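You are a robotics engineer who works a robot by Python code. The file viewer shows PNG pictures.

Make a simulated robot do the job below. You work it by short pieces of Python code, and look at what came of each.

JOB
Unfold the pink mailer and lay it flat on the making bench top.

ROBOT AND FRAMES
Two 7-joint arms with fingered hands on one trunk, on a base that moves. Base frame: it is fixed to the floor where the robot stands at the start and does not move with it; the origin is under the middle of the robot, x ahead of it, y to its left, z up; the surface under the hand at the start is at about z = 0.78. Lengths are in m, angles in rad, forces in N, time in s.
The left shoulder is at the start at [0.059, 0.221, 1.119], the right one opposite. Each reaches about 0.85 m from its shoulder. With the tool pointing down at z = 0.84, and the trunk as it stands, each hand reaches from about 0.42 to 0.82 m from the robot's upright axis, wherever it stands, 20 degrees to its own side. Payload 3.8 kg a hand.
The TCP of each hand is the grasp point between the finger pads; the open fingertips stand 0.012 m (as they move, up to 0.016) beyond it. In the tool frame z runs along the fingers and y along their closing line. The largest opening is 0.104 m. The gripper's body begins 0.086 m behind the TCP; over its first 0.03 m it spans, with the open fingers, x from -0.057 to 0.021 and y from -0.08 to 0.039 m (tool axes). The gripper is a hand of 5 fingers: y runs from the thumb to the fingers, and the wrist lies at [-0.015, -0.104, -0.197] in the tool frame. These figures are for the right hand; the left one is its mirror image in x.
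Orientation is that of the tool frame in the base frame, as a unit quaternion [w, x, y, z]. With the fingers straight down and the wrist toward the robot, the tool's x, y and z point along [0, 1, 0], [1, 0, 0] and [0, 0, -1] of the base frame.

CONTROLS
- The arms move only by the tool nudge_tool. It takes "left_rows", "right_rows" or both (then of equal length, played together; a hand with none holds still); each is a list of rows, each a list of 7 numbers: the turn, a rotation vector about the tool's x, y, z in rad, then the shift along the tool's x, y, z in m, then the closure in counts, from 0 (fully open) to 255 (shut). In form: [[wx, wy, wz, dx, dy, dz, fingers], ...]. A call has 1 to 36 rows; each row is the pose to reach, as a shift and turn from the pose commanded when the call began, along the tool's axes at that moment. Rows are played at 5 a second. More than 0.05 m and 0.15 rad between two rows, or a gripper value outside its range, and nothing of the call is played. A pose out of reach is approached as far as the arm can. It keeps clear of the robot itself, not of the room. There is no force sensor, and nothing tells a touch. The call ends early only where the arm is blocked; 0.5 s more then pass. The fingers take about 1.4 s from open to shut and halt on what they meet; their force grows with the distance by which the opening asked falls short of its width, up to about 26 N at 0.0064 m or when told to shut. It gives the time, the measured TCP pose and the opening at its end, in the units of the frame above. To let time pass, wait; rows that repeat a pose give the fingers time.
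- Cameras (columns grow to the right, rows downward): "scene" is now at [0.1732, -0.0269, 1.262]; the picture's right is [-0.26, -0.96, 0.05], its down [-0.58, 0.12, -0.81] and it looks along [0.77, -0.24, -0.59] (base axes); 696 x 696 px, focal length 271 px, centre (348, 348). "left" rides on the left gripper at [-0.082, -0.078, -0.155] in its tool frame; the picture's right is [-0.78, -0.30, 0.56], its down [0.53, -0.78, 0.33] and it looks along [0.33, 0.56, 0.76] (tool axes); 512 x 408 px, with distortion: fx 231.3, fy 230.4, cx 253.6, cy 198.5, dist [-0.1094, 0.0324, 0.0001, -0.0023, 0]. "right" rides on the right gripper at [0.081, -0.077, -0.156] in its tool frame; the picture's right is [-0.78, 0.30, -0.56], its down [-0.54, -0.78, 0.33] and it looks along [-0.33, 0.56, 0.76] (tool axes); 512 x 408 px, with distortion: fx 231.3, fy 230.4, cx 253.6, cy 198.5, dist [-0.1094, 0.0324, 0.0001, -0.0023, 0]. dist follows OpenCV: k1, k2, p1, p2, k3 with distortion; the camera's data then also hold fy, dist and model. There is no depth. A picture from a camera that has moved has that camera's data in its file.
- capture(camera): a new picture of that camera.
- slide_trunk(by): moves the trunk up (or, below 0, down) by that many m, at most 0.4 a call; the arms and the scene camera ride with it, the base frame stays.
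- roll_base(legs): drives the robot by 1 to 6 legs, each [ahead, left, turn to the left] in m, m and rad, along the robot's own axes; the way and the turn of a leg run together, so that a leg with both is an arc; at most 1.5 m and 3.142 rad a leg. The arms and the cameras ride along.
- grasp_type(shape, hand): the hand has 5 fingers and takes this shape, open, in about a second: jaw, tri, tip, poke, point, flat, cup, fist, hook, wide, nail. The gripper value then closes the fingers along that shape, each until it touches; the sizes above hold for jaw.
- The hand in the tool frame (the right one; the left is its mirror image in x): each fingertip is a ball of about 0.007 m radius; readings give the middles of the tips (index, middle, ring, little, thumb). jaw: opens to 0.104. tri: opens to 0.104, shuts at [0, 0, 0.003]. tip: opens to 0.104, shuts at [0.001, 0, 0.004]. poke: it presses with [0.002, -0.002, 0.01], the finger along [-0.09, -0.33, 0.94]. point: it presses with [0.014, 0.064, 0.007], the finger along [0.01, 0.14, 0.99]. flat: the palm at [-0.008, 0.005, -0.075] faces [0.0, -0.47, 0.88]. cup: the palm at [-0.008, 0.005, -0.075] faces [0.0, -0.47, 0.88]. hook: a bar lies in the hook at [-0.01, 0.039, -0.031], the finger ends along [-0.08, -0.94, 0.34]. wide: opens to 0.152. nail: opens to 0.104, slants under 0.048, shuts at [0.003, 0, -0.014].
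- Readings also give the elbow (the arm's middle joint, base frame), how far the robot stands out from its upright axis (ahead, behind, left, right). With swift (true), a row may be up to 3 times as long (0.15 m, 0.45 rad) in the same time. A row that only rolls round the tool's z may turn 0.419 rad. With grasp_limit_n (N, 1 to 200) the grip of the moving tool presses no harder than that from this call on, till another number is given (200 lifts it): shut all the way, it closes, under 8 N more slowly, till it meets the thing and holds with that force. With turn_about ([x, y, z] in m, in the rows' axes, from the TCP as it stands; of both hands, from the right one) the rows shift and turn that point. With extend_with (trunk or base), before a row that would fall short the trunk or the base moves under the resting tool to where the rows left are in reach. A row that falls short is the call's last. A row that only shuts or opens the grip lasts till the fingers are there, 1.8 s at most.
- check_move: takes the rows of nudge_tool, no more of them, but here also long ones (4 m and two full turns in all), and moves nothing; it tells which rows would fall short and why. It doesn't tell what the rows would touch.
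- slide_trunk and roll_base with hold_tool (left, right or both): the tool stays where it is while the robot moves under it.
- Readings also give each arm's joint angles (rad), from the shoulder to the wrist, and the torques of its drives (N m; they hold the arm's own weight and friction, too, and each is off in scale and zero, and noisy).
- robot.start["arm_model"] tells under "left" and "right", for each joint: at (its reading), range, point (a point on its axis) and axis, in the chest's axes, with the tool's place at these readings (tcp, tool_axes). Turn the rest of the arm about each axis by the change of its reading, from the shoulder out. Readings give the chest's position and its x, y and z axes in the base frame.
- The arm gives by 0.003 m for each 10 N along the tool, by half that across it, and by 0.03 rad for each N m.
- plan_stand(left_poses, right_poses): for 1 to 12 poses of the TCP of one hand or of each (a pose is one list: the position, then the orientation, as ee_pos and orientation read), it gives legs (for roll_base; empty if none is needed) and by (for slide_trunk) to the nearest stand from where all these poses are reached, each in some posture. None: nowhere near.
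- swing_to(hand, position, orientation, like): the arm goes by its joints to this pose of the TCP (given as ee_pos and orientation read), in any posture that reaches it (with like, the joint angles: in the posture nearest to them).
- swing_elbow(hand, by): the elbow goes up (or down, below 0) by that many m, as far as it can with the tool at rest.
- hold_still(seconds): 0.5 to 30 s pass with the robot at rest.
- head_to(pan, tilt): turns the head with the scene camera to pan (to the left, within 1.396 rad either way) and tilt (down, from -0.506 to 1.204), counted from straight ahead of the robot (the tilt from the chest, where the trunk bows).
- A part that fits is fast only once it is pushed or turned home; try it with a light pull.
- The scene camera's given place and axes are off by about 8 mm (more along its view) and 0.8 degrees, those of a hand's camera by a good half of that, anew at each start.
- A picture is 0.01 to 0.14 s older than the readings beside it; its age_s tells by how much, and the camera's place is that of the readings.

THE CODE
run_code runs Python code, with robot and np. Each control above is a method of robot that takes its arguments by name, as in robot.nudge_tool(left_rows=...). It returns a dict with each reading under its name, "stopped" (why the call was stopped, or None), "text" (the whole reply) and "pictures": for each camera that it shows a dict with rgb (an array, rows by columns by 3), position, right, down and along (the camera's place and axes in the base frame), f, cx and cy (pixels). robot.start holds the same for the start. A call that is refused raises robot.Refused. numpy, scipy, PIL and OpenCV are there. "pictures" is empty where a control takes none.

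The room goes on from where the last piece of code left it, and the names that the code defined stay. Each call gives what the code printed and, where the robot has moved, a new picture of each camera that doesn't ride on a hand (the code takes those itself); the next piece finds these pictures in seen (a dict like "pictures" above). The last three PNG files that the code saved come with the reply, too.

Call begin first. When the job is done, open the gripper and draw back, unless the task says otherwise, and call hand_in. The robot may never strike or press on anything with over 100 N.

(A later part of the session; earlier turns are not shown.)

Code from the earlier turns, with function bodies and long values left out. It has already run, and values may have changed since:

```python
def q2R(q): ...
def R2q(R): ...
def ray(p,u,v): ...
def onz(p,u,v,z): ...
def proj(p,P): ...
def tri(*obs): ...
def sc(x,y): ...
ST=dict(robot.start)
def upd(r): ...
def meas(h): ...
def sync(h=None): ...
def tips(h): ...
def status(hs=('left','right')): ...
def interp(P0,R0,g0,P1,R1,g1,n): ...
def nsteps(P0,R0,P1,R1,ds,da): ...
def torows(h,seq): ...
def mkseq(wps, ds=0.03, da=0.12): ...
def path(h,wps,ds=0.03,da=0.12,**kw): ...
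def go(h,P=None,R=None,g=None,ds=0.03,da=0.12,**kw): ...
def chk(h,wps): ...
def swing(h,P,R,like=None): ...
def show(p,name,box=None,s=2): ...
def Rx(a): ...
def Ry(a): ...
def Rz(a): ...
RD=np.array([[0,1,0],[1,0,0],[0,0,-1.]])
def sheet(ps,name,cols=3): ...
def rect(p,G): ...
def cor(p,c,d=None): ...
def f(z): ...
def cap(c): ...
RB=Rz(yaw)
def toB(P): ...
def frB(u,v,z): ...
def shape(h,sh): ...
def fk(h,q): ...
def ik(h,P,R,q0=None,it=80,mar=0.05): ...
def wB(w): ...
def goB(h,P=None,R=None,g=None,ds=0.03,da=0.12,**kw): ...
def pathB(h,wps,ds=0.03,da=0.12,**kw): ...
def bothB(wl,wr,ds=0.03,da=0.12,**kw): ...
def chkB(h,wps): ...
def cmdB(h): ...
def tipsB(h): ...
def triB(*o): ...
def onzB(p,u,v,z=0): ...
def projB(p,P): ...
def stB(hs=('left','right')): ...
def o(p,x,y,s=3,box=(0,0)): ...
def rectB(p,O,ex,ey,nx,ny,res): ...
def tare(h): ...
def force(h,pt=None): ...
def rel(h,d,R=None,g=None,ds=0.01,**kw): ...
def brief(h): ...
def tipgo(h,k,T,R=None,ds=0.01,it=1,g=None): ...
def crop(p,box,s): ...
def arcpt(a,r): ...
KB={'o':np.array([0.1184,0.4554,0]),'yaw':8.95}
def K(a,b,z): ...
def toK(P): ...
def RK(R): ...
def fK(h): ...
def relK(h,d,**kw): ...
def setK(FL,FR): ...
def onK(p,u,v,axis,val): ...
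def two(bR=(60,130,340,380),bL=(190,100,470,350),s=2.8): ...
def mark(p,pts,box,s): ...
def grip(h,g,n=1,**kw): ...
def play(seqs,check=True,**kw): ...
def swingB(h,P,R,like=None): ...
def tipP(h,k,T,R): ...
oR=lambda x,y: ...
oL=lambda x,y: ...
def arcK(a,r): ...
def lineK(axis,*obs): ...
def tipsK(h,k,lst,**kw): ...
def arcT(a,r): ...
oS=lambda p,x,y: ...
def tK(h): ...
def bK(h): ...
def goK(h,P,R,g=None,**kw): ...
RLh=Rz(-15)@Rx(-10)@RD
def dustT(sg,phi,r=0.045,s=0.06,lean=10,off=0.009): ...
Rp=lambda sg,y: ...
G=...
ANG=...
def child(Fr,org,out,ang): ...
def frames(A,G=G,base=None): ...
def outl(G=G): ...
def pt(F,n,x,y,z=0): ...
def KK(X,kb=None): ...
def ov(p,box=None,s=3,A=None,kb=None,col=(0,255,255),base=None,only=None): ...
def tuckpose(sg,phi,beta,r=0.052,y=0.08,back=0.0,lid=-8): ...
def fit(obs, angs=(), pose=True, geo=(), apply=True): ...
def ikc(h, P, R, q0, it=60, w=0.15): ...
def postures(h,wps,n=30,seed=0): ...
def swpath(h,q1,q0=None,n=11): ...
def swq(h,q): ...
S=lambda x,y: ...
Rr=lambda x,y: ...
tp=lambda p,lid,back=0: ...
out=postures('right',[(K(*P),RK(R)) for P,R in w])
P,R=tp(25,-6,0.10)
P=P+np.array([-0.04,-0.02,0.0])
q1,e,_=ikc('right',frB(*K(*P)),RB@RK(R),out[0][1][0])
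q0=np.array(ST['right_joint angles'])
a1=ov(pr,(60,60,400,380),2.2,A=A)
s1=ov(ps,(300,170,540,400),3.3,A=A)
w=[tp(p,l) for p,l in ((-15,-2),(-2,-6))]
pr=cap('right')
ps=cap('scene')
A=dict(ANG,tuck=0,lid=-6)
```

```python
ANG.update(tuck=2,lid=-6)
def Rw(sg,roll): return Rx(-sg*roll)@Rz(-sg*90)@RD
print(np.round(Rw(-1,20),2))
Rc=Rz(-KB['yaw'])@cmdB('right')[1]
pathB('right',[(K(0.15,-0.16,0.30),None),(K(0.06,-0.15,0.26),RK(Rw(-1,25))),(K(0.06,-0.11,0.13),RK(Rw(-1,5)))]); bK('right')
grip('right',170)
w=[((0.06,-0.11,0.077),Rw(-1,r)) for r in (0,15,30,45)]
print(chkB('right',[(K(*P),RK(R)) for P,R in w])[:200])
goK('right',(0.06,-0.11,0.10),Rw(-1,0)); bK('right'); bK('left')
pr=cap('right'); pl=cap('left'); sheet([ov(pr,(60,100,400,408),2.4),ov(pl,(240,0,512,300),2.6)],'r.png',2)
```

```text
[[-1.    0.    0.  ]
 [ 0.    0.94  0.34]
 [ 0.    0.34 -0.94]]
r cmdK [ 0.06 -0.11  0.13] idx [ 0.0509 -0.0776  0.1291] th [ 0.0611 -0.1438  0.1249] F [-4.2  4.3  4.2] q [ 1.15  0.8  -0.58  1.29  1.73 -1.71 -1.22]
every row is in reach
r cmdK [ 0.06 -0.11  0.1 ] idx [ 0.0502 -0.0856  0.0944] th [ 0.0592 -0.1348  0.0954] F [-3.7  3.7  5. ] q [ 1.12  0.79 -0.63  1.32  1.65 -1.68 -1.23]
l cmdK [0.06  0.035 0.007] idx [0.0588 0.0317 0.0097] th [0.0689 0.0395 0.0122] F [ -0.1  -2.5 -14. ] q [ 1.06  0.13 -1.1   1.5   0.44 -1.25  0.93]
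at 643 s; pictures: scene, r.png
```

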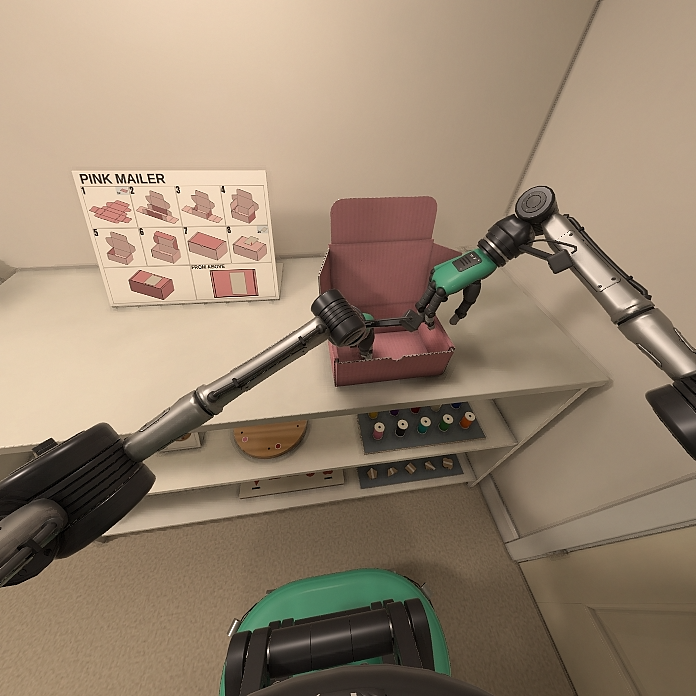

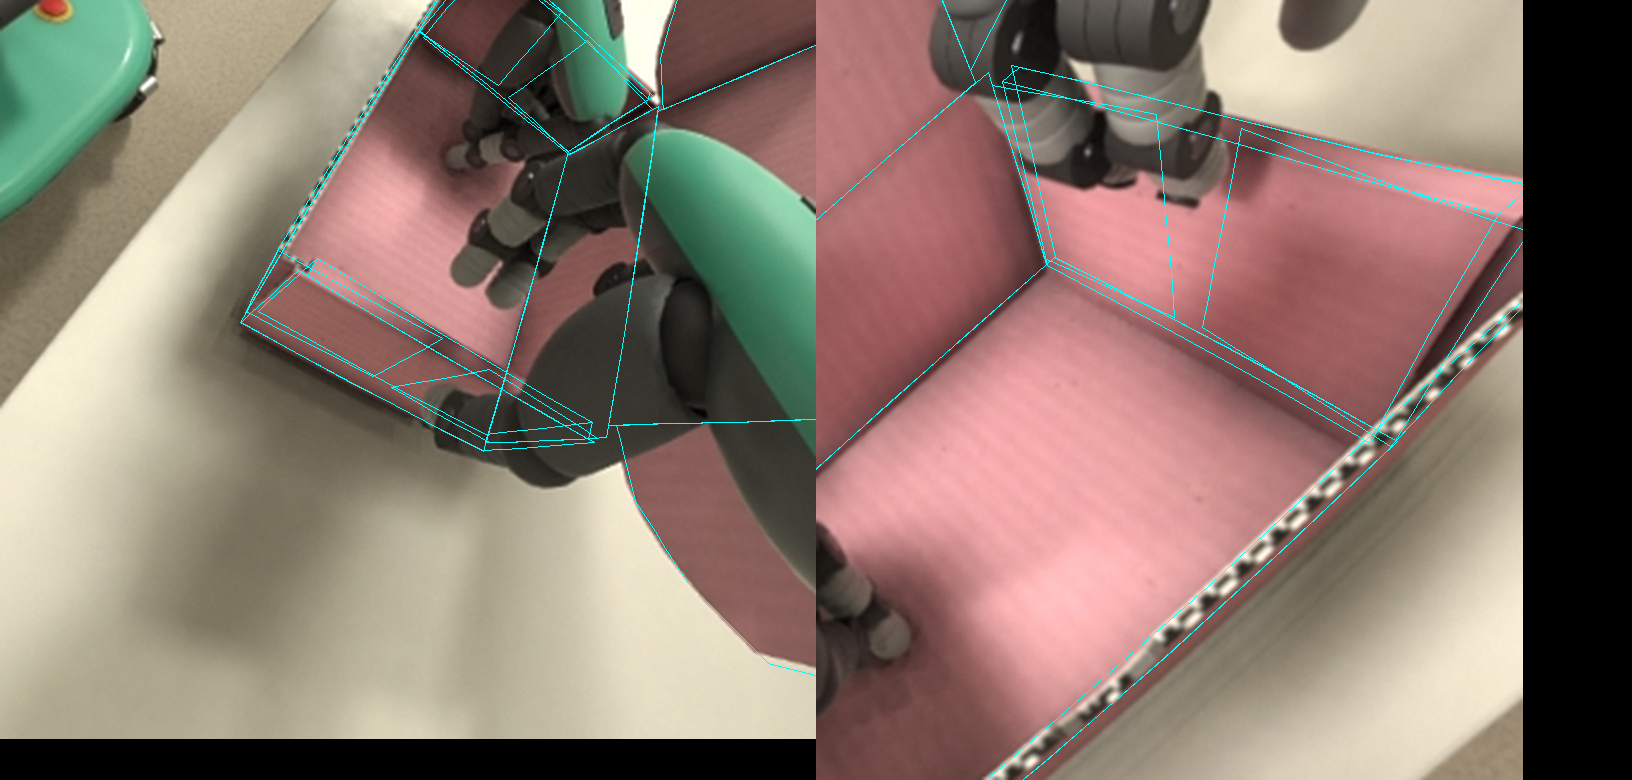

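```python
def rollpose(sg,roll,a=0.06,b=0.110,z=0.070):
    R=Rw(sg,roll); return np.array([a,sg*b,z])-R@np.array([0,0,0.004]),R
goK('right',*rollpose(-1,0),ds=0.012)
grip('right',255,1,grasp_limit_n=20); print(ST['right_width']); bK('right'); tare('right')
ims=[crop(cap('left'),(280,0,512,230),3)]
for r in (12,24):
    goK('right',*rollpose(-1,r),da=0.06); print(ST['right_width']); bK('right')
    ims.append(crop(cap('left'),(280,0,512,230),3))
ims.append(crop(cap('right'),(90,140,322,370),3))
sheet(ims,'r.png',2)
```

```text
0.0067
r cmdK [ 0.06  -0.11   0.074] idx [ 0.0499 -0.1     0.0692] th [ 0.0594 -0.1218  0.0709] F [-3.6  1.5  5.5] q [ 1.08  0.79 -0.63  1.31  1.64 -1.64 -1.26]
0.0038
r cmdK [ 0.06   -0.1108  0.0739] idx [ 0.0503 -0.101   0.0718] th [ 0.0584 -0.1205  0.0698] F [-1.3  0.7  2.6] q [ 1.03  0.79 -0.56  1.21  1.8  -1.62 -1.37]
0.0048
r cmdK [ 0.06   -0.1116  0.0737] idx [ 0.0497 -0.1028  0.0734] th [ 0.0577 -0.1209  0.0685] F [-3.3  4.4  3.7] q [ 0.99  0.75 -0.49  1.08  1.94 -1.66 -1.48]
at 651 s; pictures: scene, r.png
```

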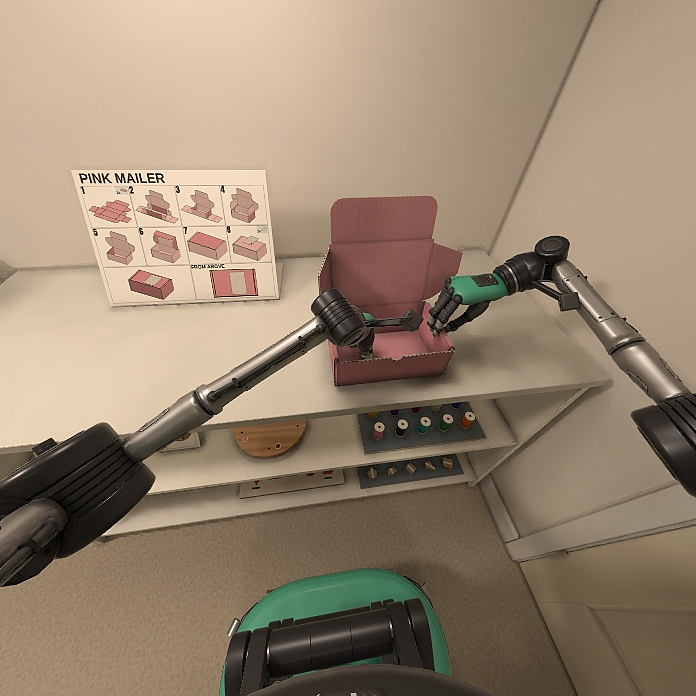

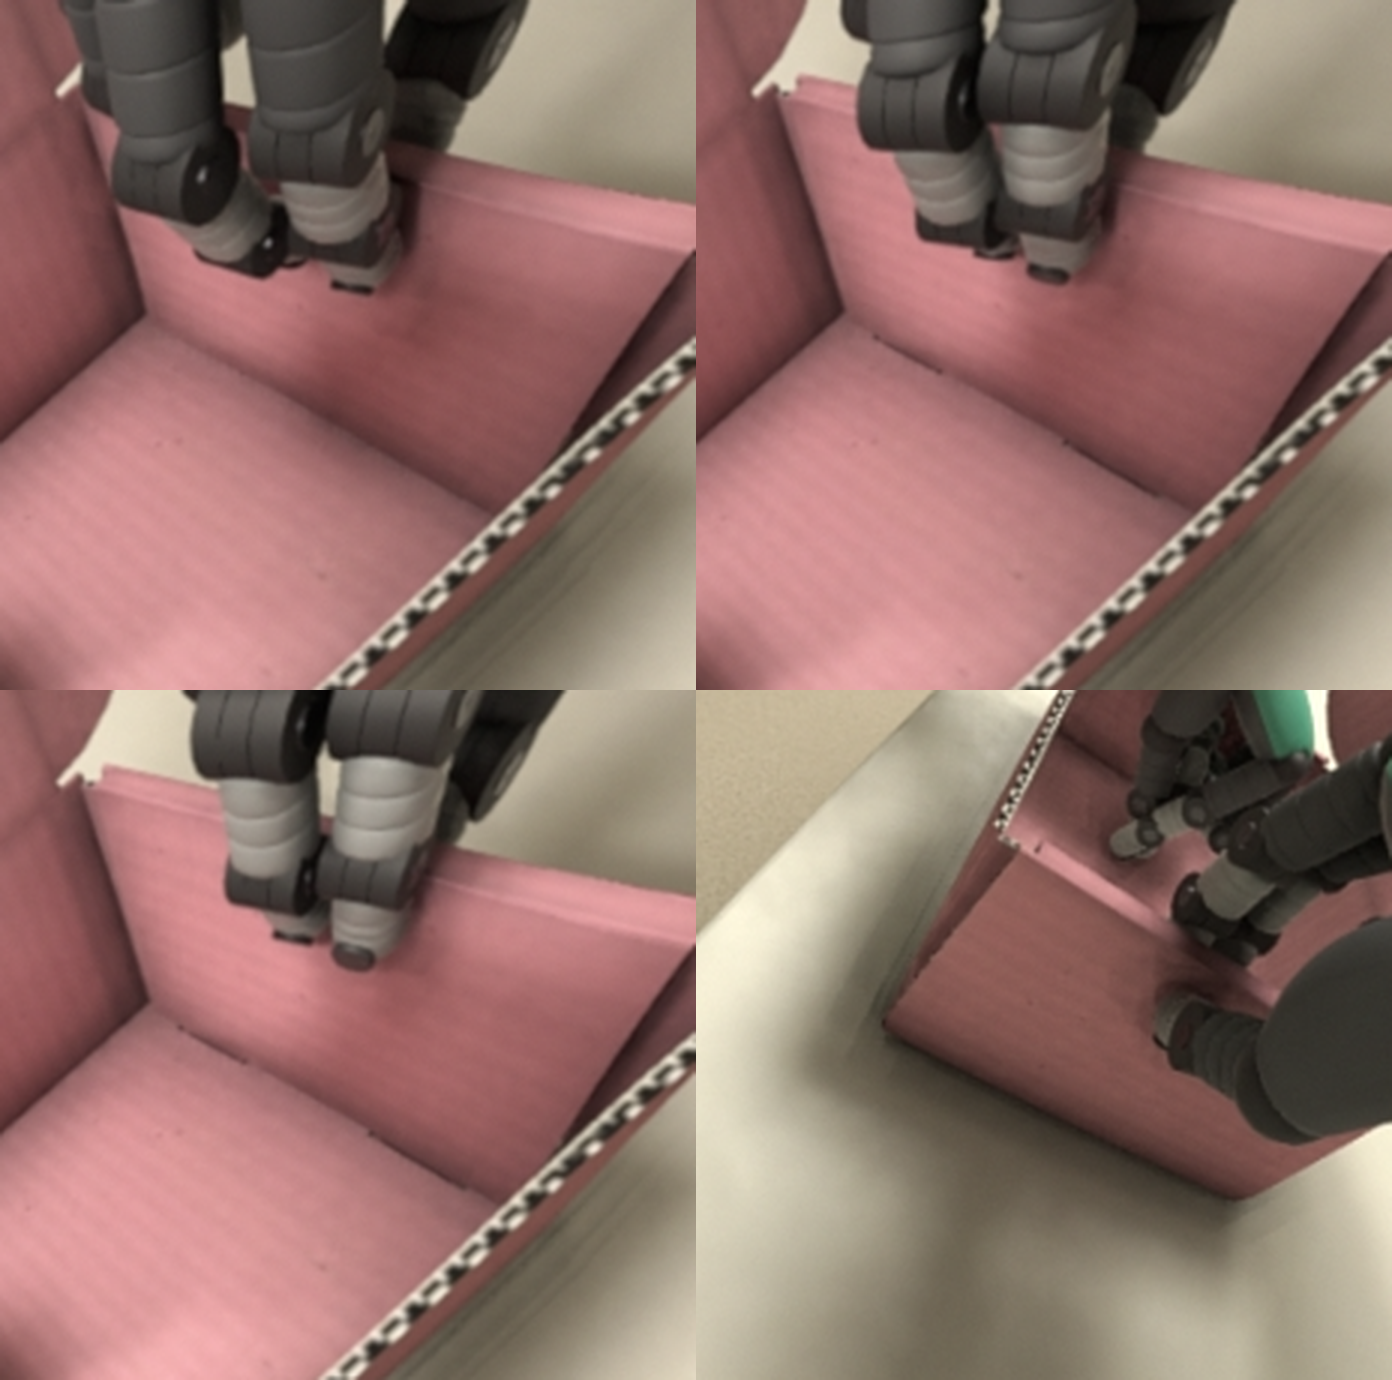

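```python
ims=[]
for r,z in ((35,0.072),(46,0.074)):
    goK('right',*rollpose(-1,r,z=z,b=0.112),da=0.06); print(ST['right_width']); bK('right')
    ims.append(crop(cap('left'),(280,0,512,230),3))
    ims.append(crop(cap('right'),(90,140,322,370),3))
sheet(ims,'r.png',2)
```

```text
0.0067
r cmdK [ 0.06   -0.1143  0.0753] idx [ 0.0523 -0.1027  0.0751] th [ 0.0615 -0.1226  0.0667] F [-0.6  1.8  8.3] q [ 0.98  0.7  -0.42  0.93  2.04 -1.73 -1.58]
0.0052
r cmdK [ 0.06   -0.1149  0.0768] idx [ 0.0521 -0.1033  0.0797] th [ 0.0602 -0.1217  0.0659] F [-2.9  2.4 11.1] q [ 0.99  0.64 -0.37  0.77  2.12 -1.81 -1.65]
at 656 s; pictures: scene, r.png
```

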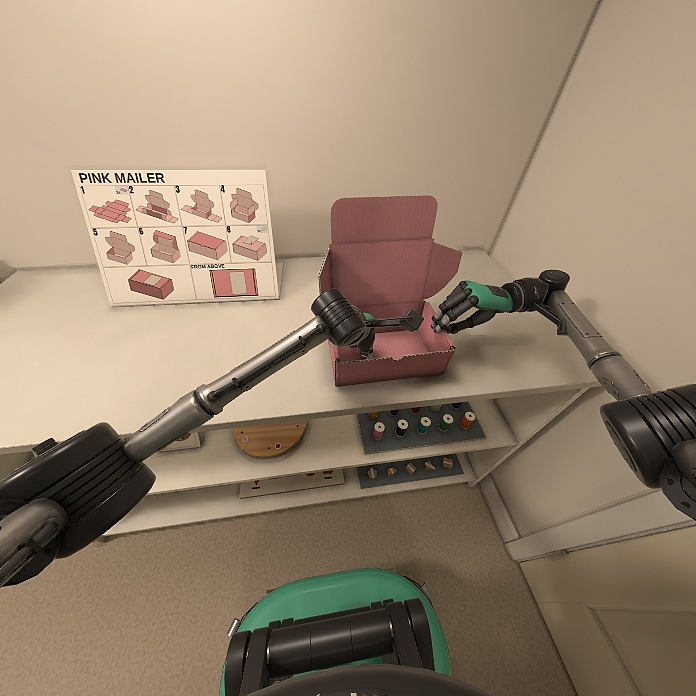

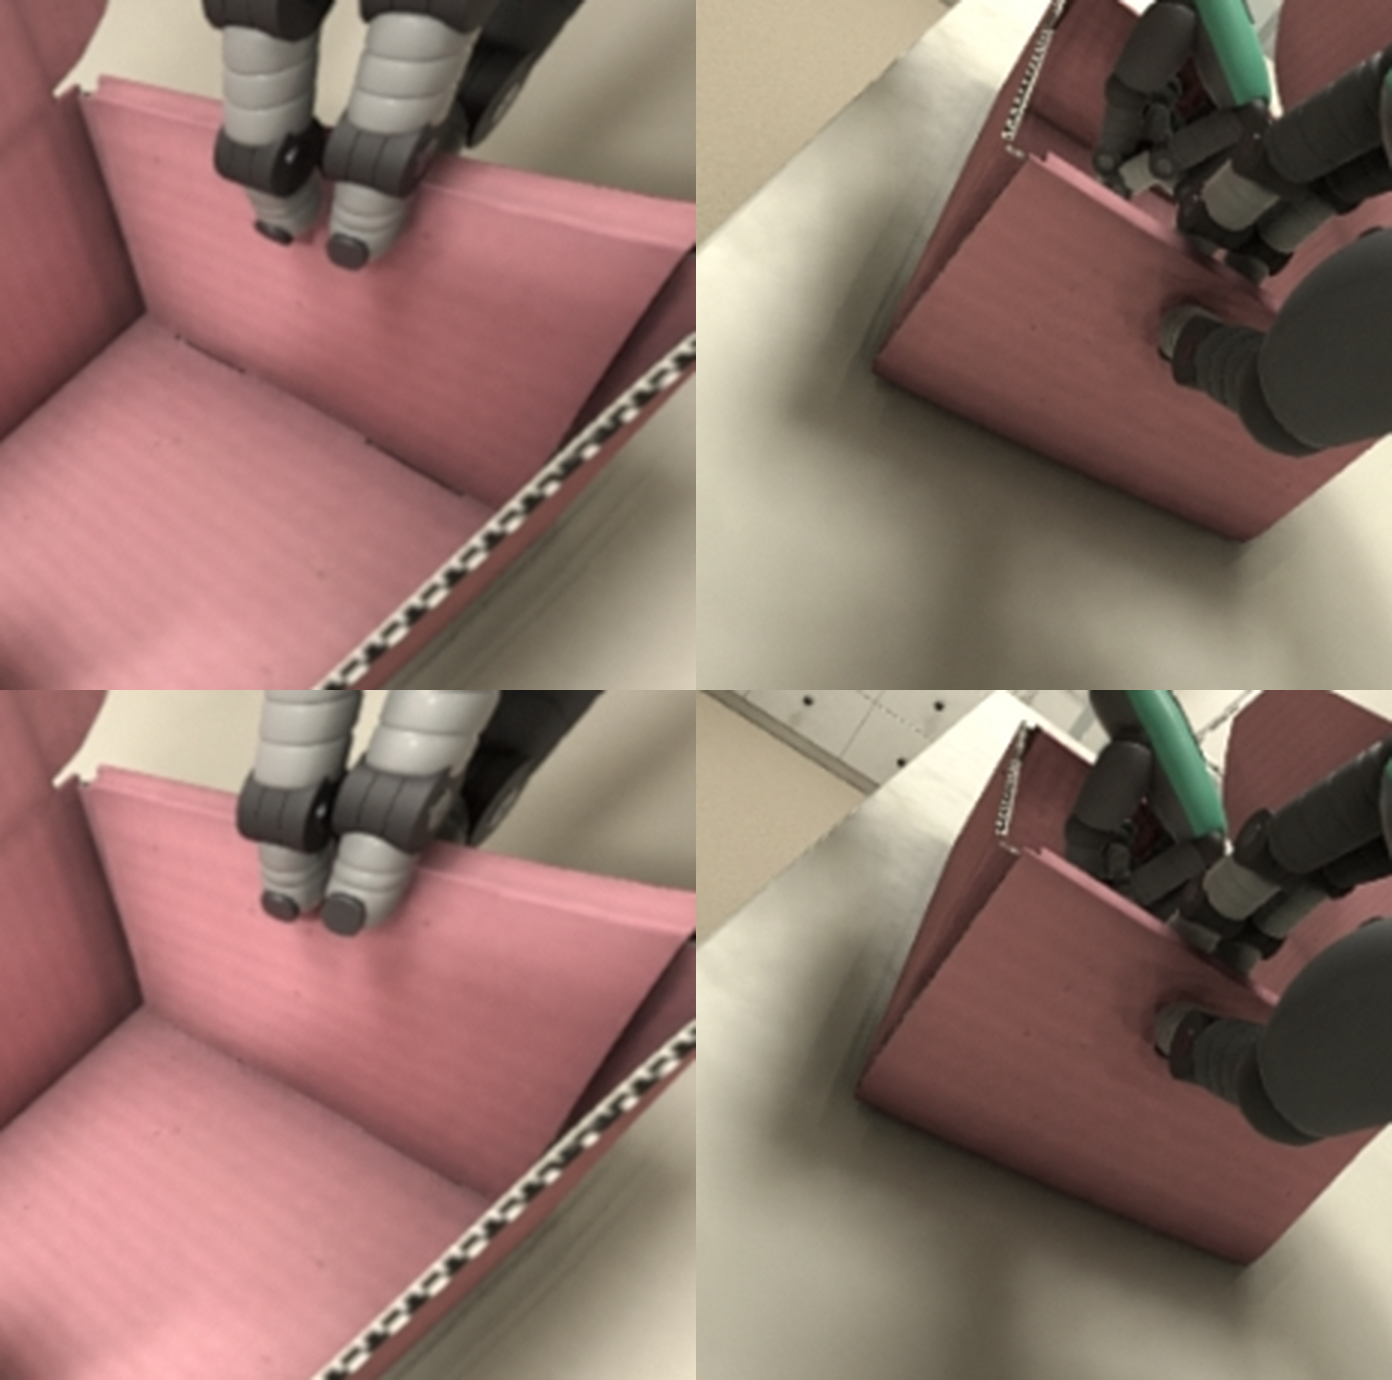

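```python
goK('left',(0.06,0.035,-0.001),RLh,ds=0.004); bK('left')
ims=[]
for b in (0.118,0.125):
    goK('right',*rollpose(-1,46,z=0.072,b=b),ds=0.003); print(ST['right_width']); bK('right')
    ims.append(crop(cap('left'),(280,0,512,230),3))
    ims.append(crop(cap('right'),(90,140,322,370),3))
bK('left')
sheet(ims,'r.png',2)
```

```text
l cmdK [ 0.06   0.035 -0.001] idx [0.0587 0.0302 0.0101] th [0.0688 0.0382 0.0119] F [  0.4  -2.8 -23.5] q [ 1.05  0.14 -1.1   1.5   0.43 -1.24  0.93]
0.0051
r cmdK [ 0.06   -0.1209  0.0748] idx [ 0.0528 -0.1023  0.0807] th [ 0.061  -0.1207  0.0667] F [-3.1 -5.9  8.5] q [ 1.    0.64 -0.37  0.74  2.12 -1.82 -1.67]
0.0048
r cmdK [ 0.06   -0.1279  0.0748] idx [ 0.0521 -0.1104  0.0817] th [ 0.0611 -0.1283  0.067 ] F [-2.4 -9.3  8.9] q [ 1.02  0.64 -0.37  0.7   2.11 -1.84 -1.68]
l cmdK [ 0.06   0.035 -0.001] idx [0.0583 0.0283 0.0099] th [0.0669 0.0358 0.012 ] F [ -0.7   5.5 -20.8] q [ 1.05  0.13 -1.1   1.5   0.42 -1.24  0.94]
at 659 s; pictures: scene, r.png
```

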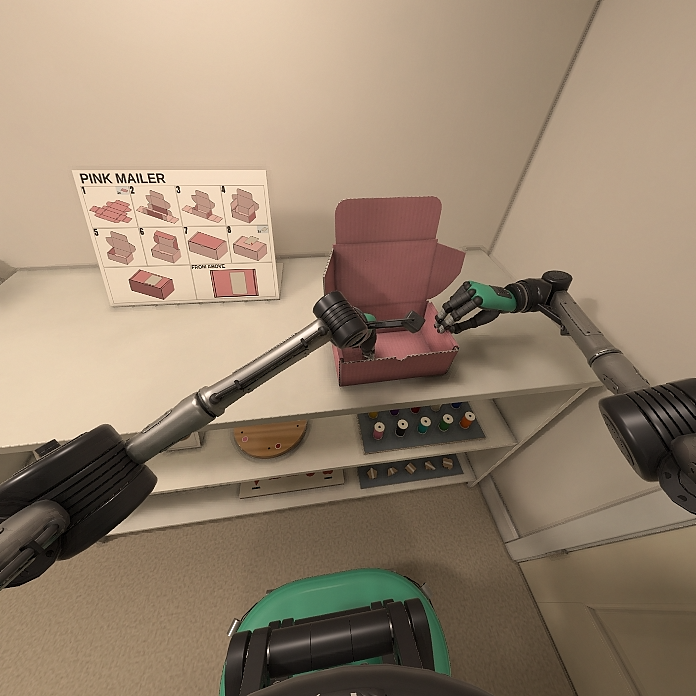

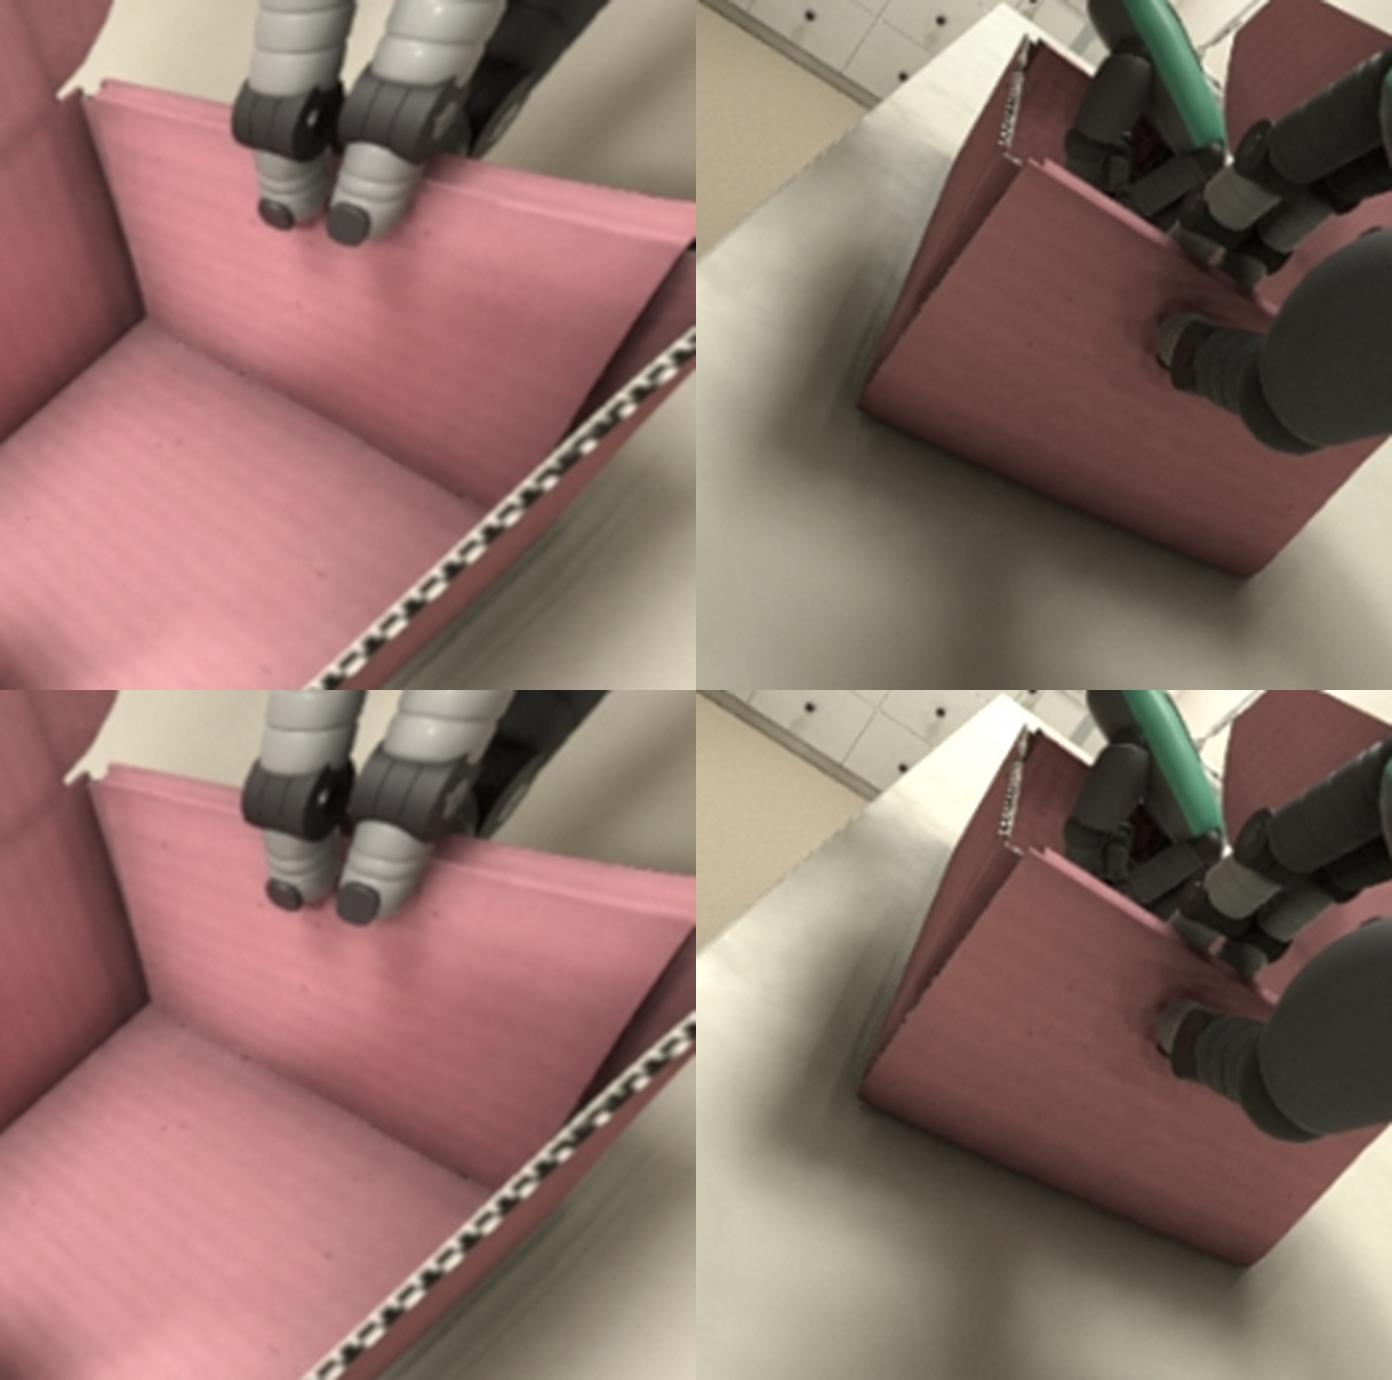

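```python
ims=[]
for b,r in ((0.116,40),(0.107,40),(0.099,40)):
    goK('right',*rollpose(-1,r,z=0.069,b=b),ds=0.004); print(ST['right_width']); bK('right')
    ims.append(crop(cap('left'),(280,0,512,230),3))
ims.append(crop(cap('right'),(90,140,322,370),3))
bK('left')
sheet(ims,'r.png',2)
```

```text
0.0054
r cmdK [ 0.06   -0.1186  0.0721] idx [ 0.0516 -0.1086  0.0792] th [ 0.0604 -0.1269  0.0665] F [-4.6  6.7  4.3] q [ 0.99  0.67 -0.39  0.84  2.06 -1.78 -1.62]
0.007
r cmdK [ 0.06   -0.1096  0.0721] idx [ 0.0497 -0.1066  0.0784] th [ 0.0593 -0.1247  0.0668] F [-3.3 16.2  3. ] q [ 0.98  0.69 -0.43  0.87  2.1  -1.75 -1.61]
0.007
r cmdK [ 0.06   -0.1016  0.0721] idx [ 0.0493 -0.0997  0.0796] th [ 0.0581 -0.1181  0.0662] F [-3.  18.9  3. ] q [ 0.96  0.7  -0.42  0.91  2.11 -1.73 -1.59]
l cmdK [ 0.06   0.035 -0.001] idx [0.0599 0.0327 0.0106] th [0.0681 0.0421 0.0123] F [ -0.1  -6.  -23.3] q [ 1.05  0.14 -1.1   1.51  0.42 -1.25  0.94]
at 662 s; pictures: scene, r.png
```

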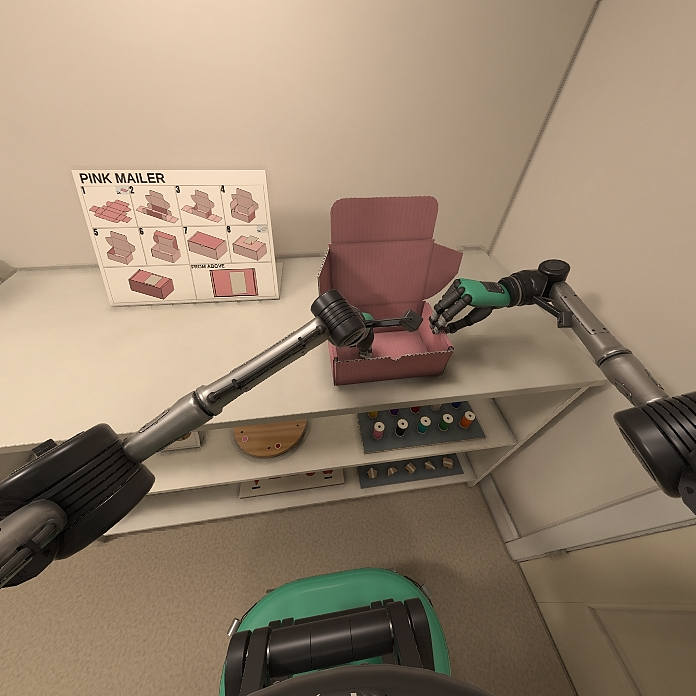

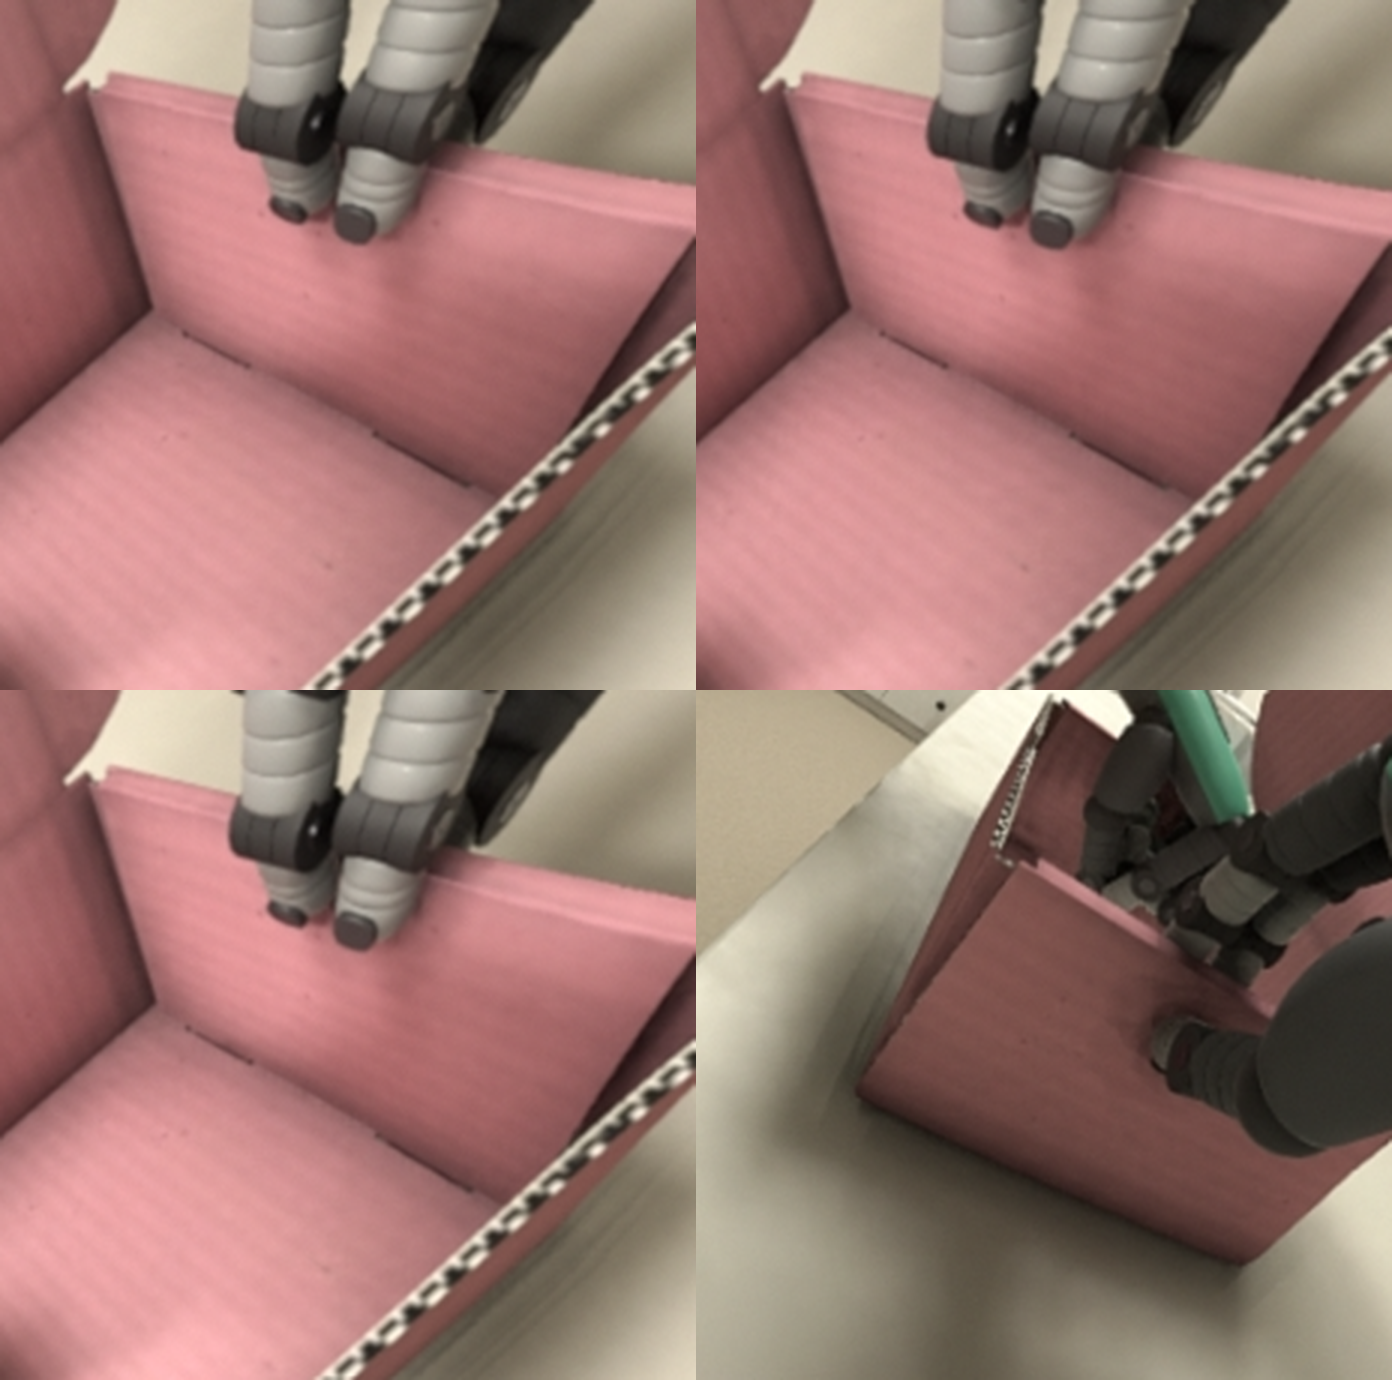

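```python
goK('right',*rollpose(-1,30,z=0.069,b=0.108),ds=0.004)
grip('right',150)
pathB('right',[(K(0.06,-0.115,0.11),RK(Rw(-1,20))),(K(0.02,-0.17,0.14),RK(Rz(50)@Ry(-15)@RD))]); bK('right')
goK('left',(0.06,0.035,0.03),RLh,ds=0.01); goK('left',(0.04,0.03,0.135),Ry(-8)@RD)
shape('left','wide')
for g in (40,80):
    grip('left',g,1,grasp_limit_n=200); print(g,ST['left_width'],ST['left_fingertips'])
ps=cap('scene'); pl=cap('left'); pr=cap('right')
sheet([ov(pr,(0,50,340,380),2.3),ov(pl,(170,50,512,380),2.3)],'r.png',2); show(ov(ps,(300,200,520,400),4),'s.png',None,1)
```

```text
r cmdK [ 0.02 -0.17  0.14] idx [ 0.0327 -0.1432  0.1442] th [ 0.0026 -0.1909  0.1294] F [-2.3 -6.4  2.4] q [ 0.42  1.39 -0.17  1.8   2.01 -0.96 -0.79]
wide 0.1474 [[-0.0034, 0.0807, -0.0127], [0.0117, 0.0777, -0.0103], [0.0277, 0.0748, -0.0119], [0.0465, 0.0694, -0.029], [0.0012, -0.0812, -0.013]]
40 0.1278 [[-0.0059, 0.0705, -0.0043], [0.0114, 0.071, -0.0039], [0.0278, 0.0723, -0.007], [0.0426, 0.0674, -0.0282], [0.0006, -0.0711, -0.0054]]
80 0.1052 [[-0.0056, 0.0595, 0.0025], [0.0113, 0.0599, 0.0043], [0.0265, 0.0603, -0.0004], [0.0431, 0.0572, -0.0192], [0.0001, -0.0593, 0.0014]]
at 674 s; pictures: scene, r.png, s.png
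```

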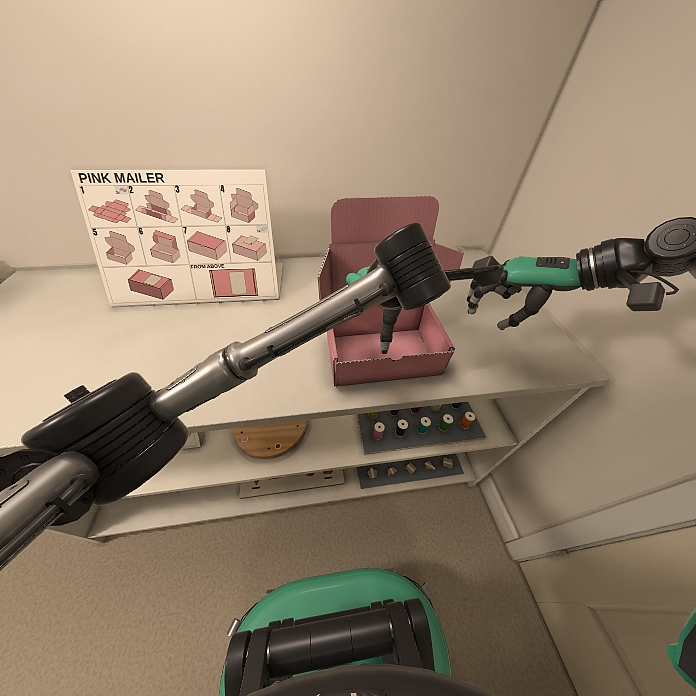

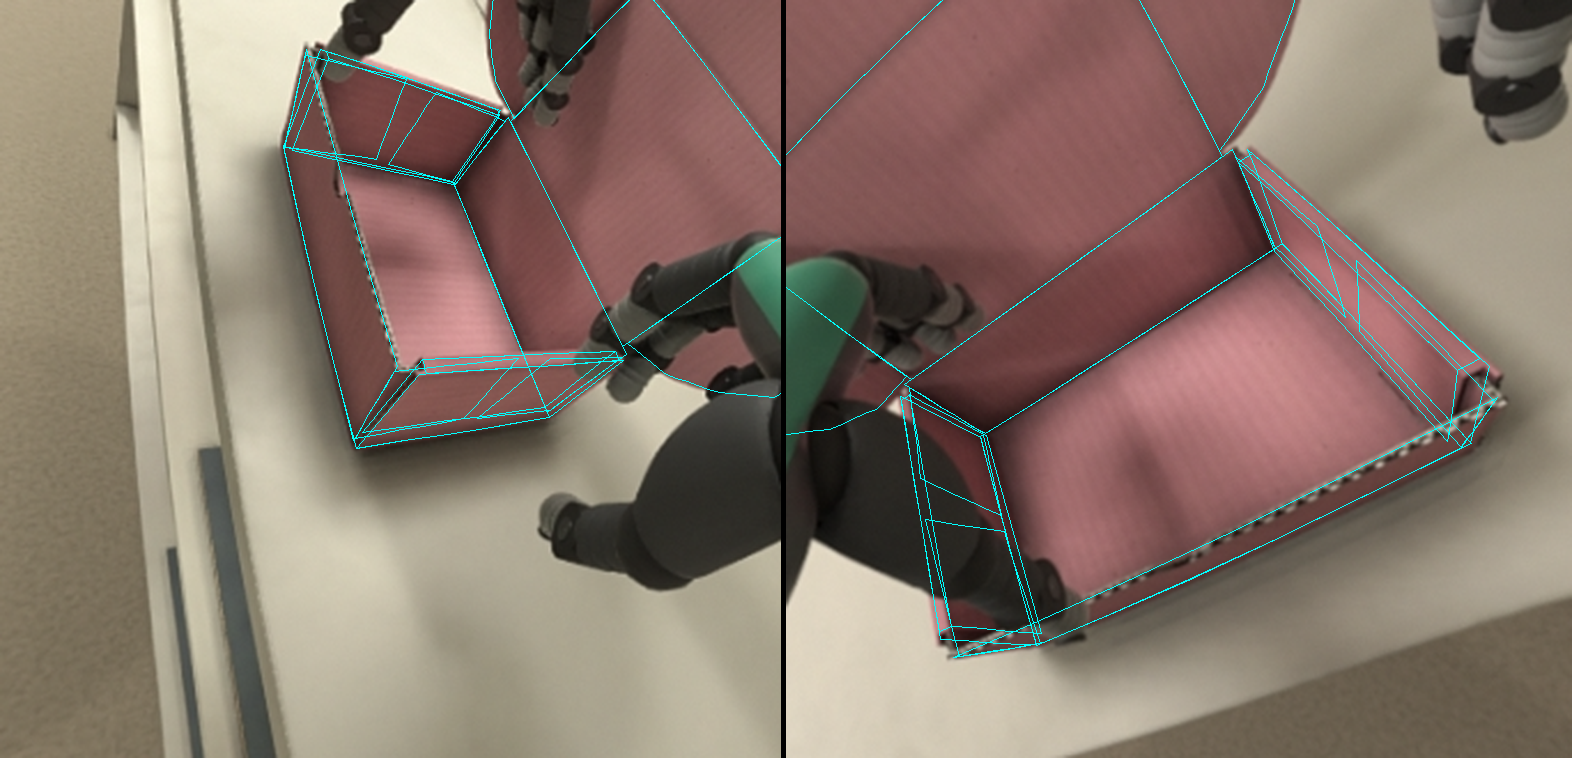

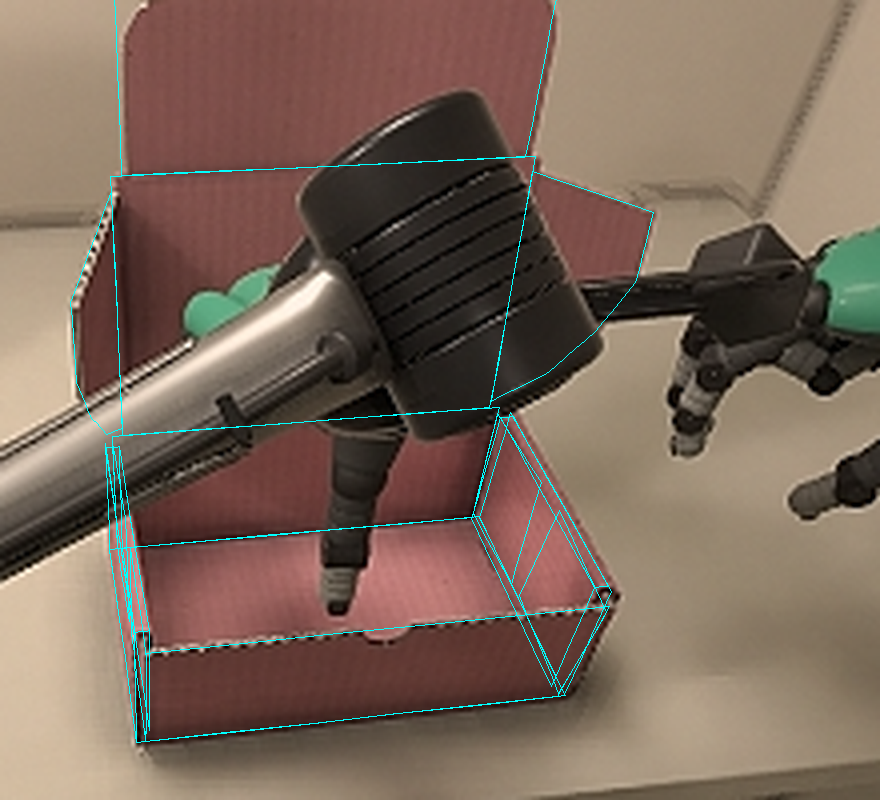

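```python
grip('left',105)
Rs=Ry(-4)@RD
goK('left',(0.06,0.025,0.10),Rs); goK('left',(0.067,0.025,0.064),Rs,ds=0.012); bK('left')
ims=[]
for g in (60,35,0):
    grip('left',g,2); print(g,ST['left_width'],ST['left_fingertips']); bK('left')
    if g!=35: ims+= [crop(cap('left'),(240,0,512,300),2.6),crop(cap('right'),(60,30,332,330),2.6)]
sheet(ims,'r.png',2)
```

```text
l cmdK [0.067 0.025 0.064] idx [0.1164 0.0193 0.0608] th [0.0128 0.0249 0.0538] F [0.4 1.2 0.2] q [ 1.22 -0.03 -1.2   1.44  0.28 -1.58  1.2 ]
60 0.1162 [[-0.0061, 0.0638, -0.0007], [0.0114, 0.0642, 0.0003], [0.0263, 0.0661, -0.0026], [0.0427, 0.0606, -0.0227], [0.0005, -0.0628, -0.0006]]
l cmdK [0.067 0.025 0.064] idx [0.1284 0.0193 0.0671] th [0.0022 0.0261 0.0579] F [ 0.2  0.9 -0.1] q [ 1.22 -0.03 -1.2   1.44  0.28 -1.58  1.2 ]
35 0.1287 [[-0.0057, 0.0695, -0.0042], [0.0108, 0.0669, -0.0033], [0.0268, 0.0719, -0.0078], [0.0424, 0.0687, -0.0285], [0.0006, -0.0628, -0.0013]]
l cmdK [0.067 0.025 0.064] idx [0.1342 0.0185 0.0721] th [0.0025 0.0253 0.0595] F [ 0.4  1.2 -0.4] q [ 1.22 -0.03 -1.2   1.44  0.28 -1.58  1.2 ]
0 0.1476 [[-0.006, 0.077, -0.0106], [0.011, 0.0772, -0.0112], [0.0267, 0.0793, -0.0148], [0.0463, 0.0786, -0.0381], [0.003, -0.0574, -0.0012]]
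l cmdK [0.067 0.025 0.064] idx [0.142  0.017  0.0782] th [0.0086 0.0265 0.0592] F [-0.6  1.3  0.4] q [ 1.22 -0.03 -1.2   1.43  0.28 -1.58  1.2 ]
at 683 s; pictures: scene, r.png
```

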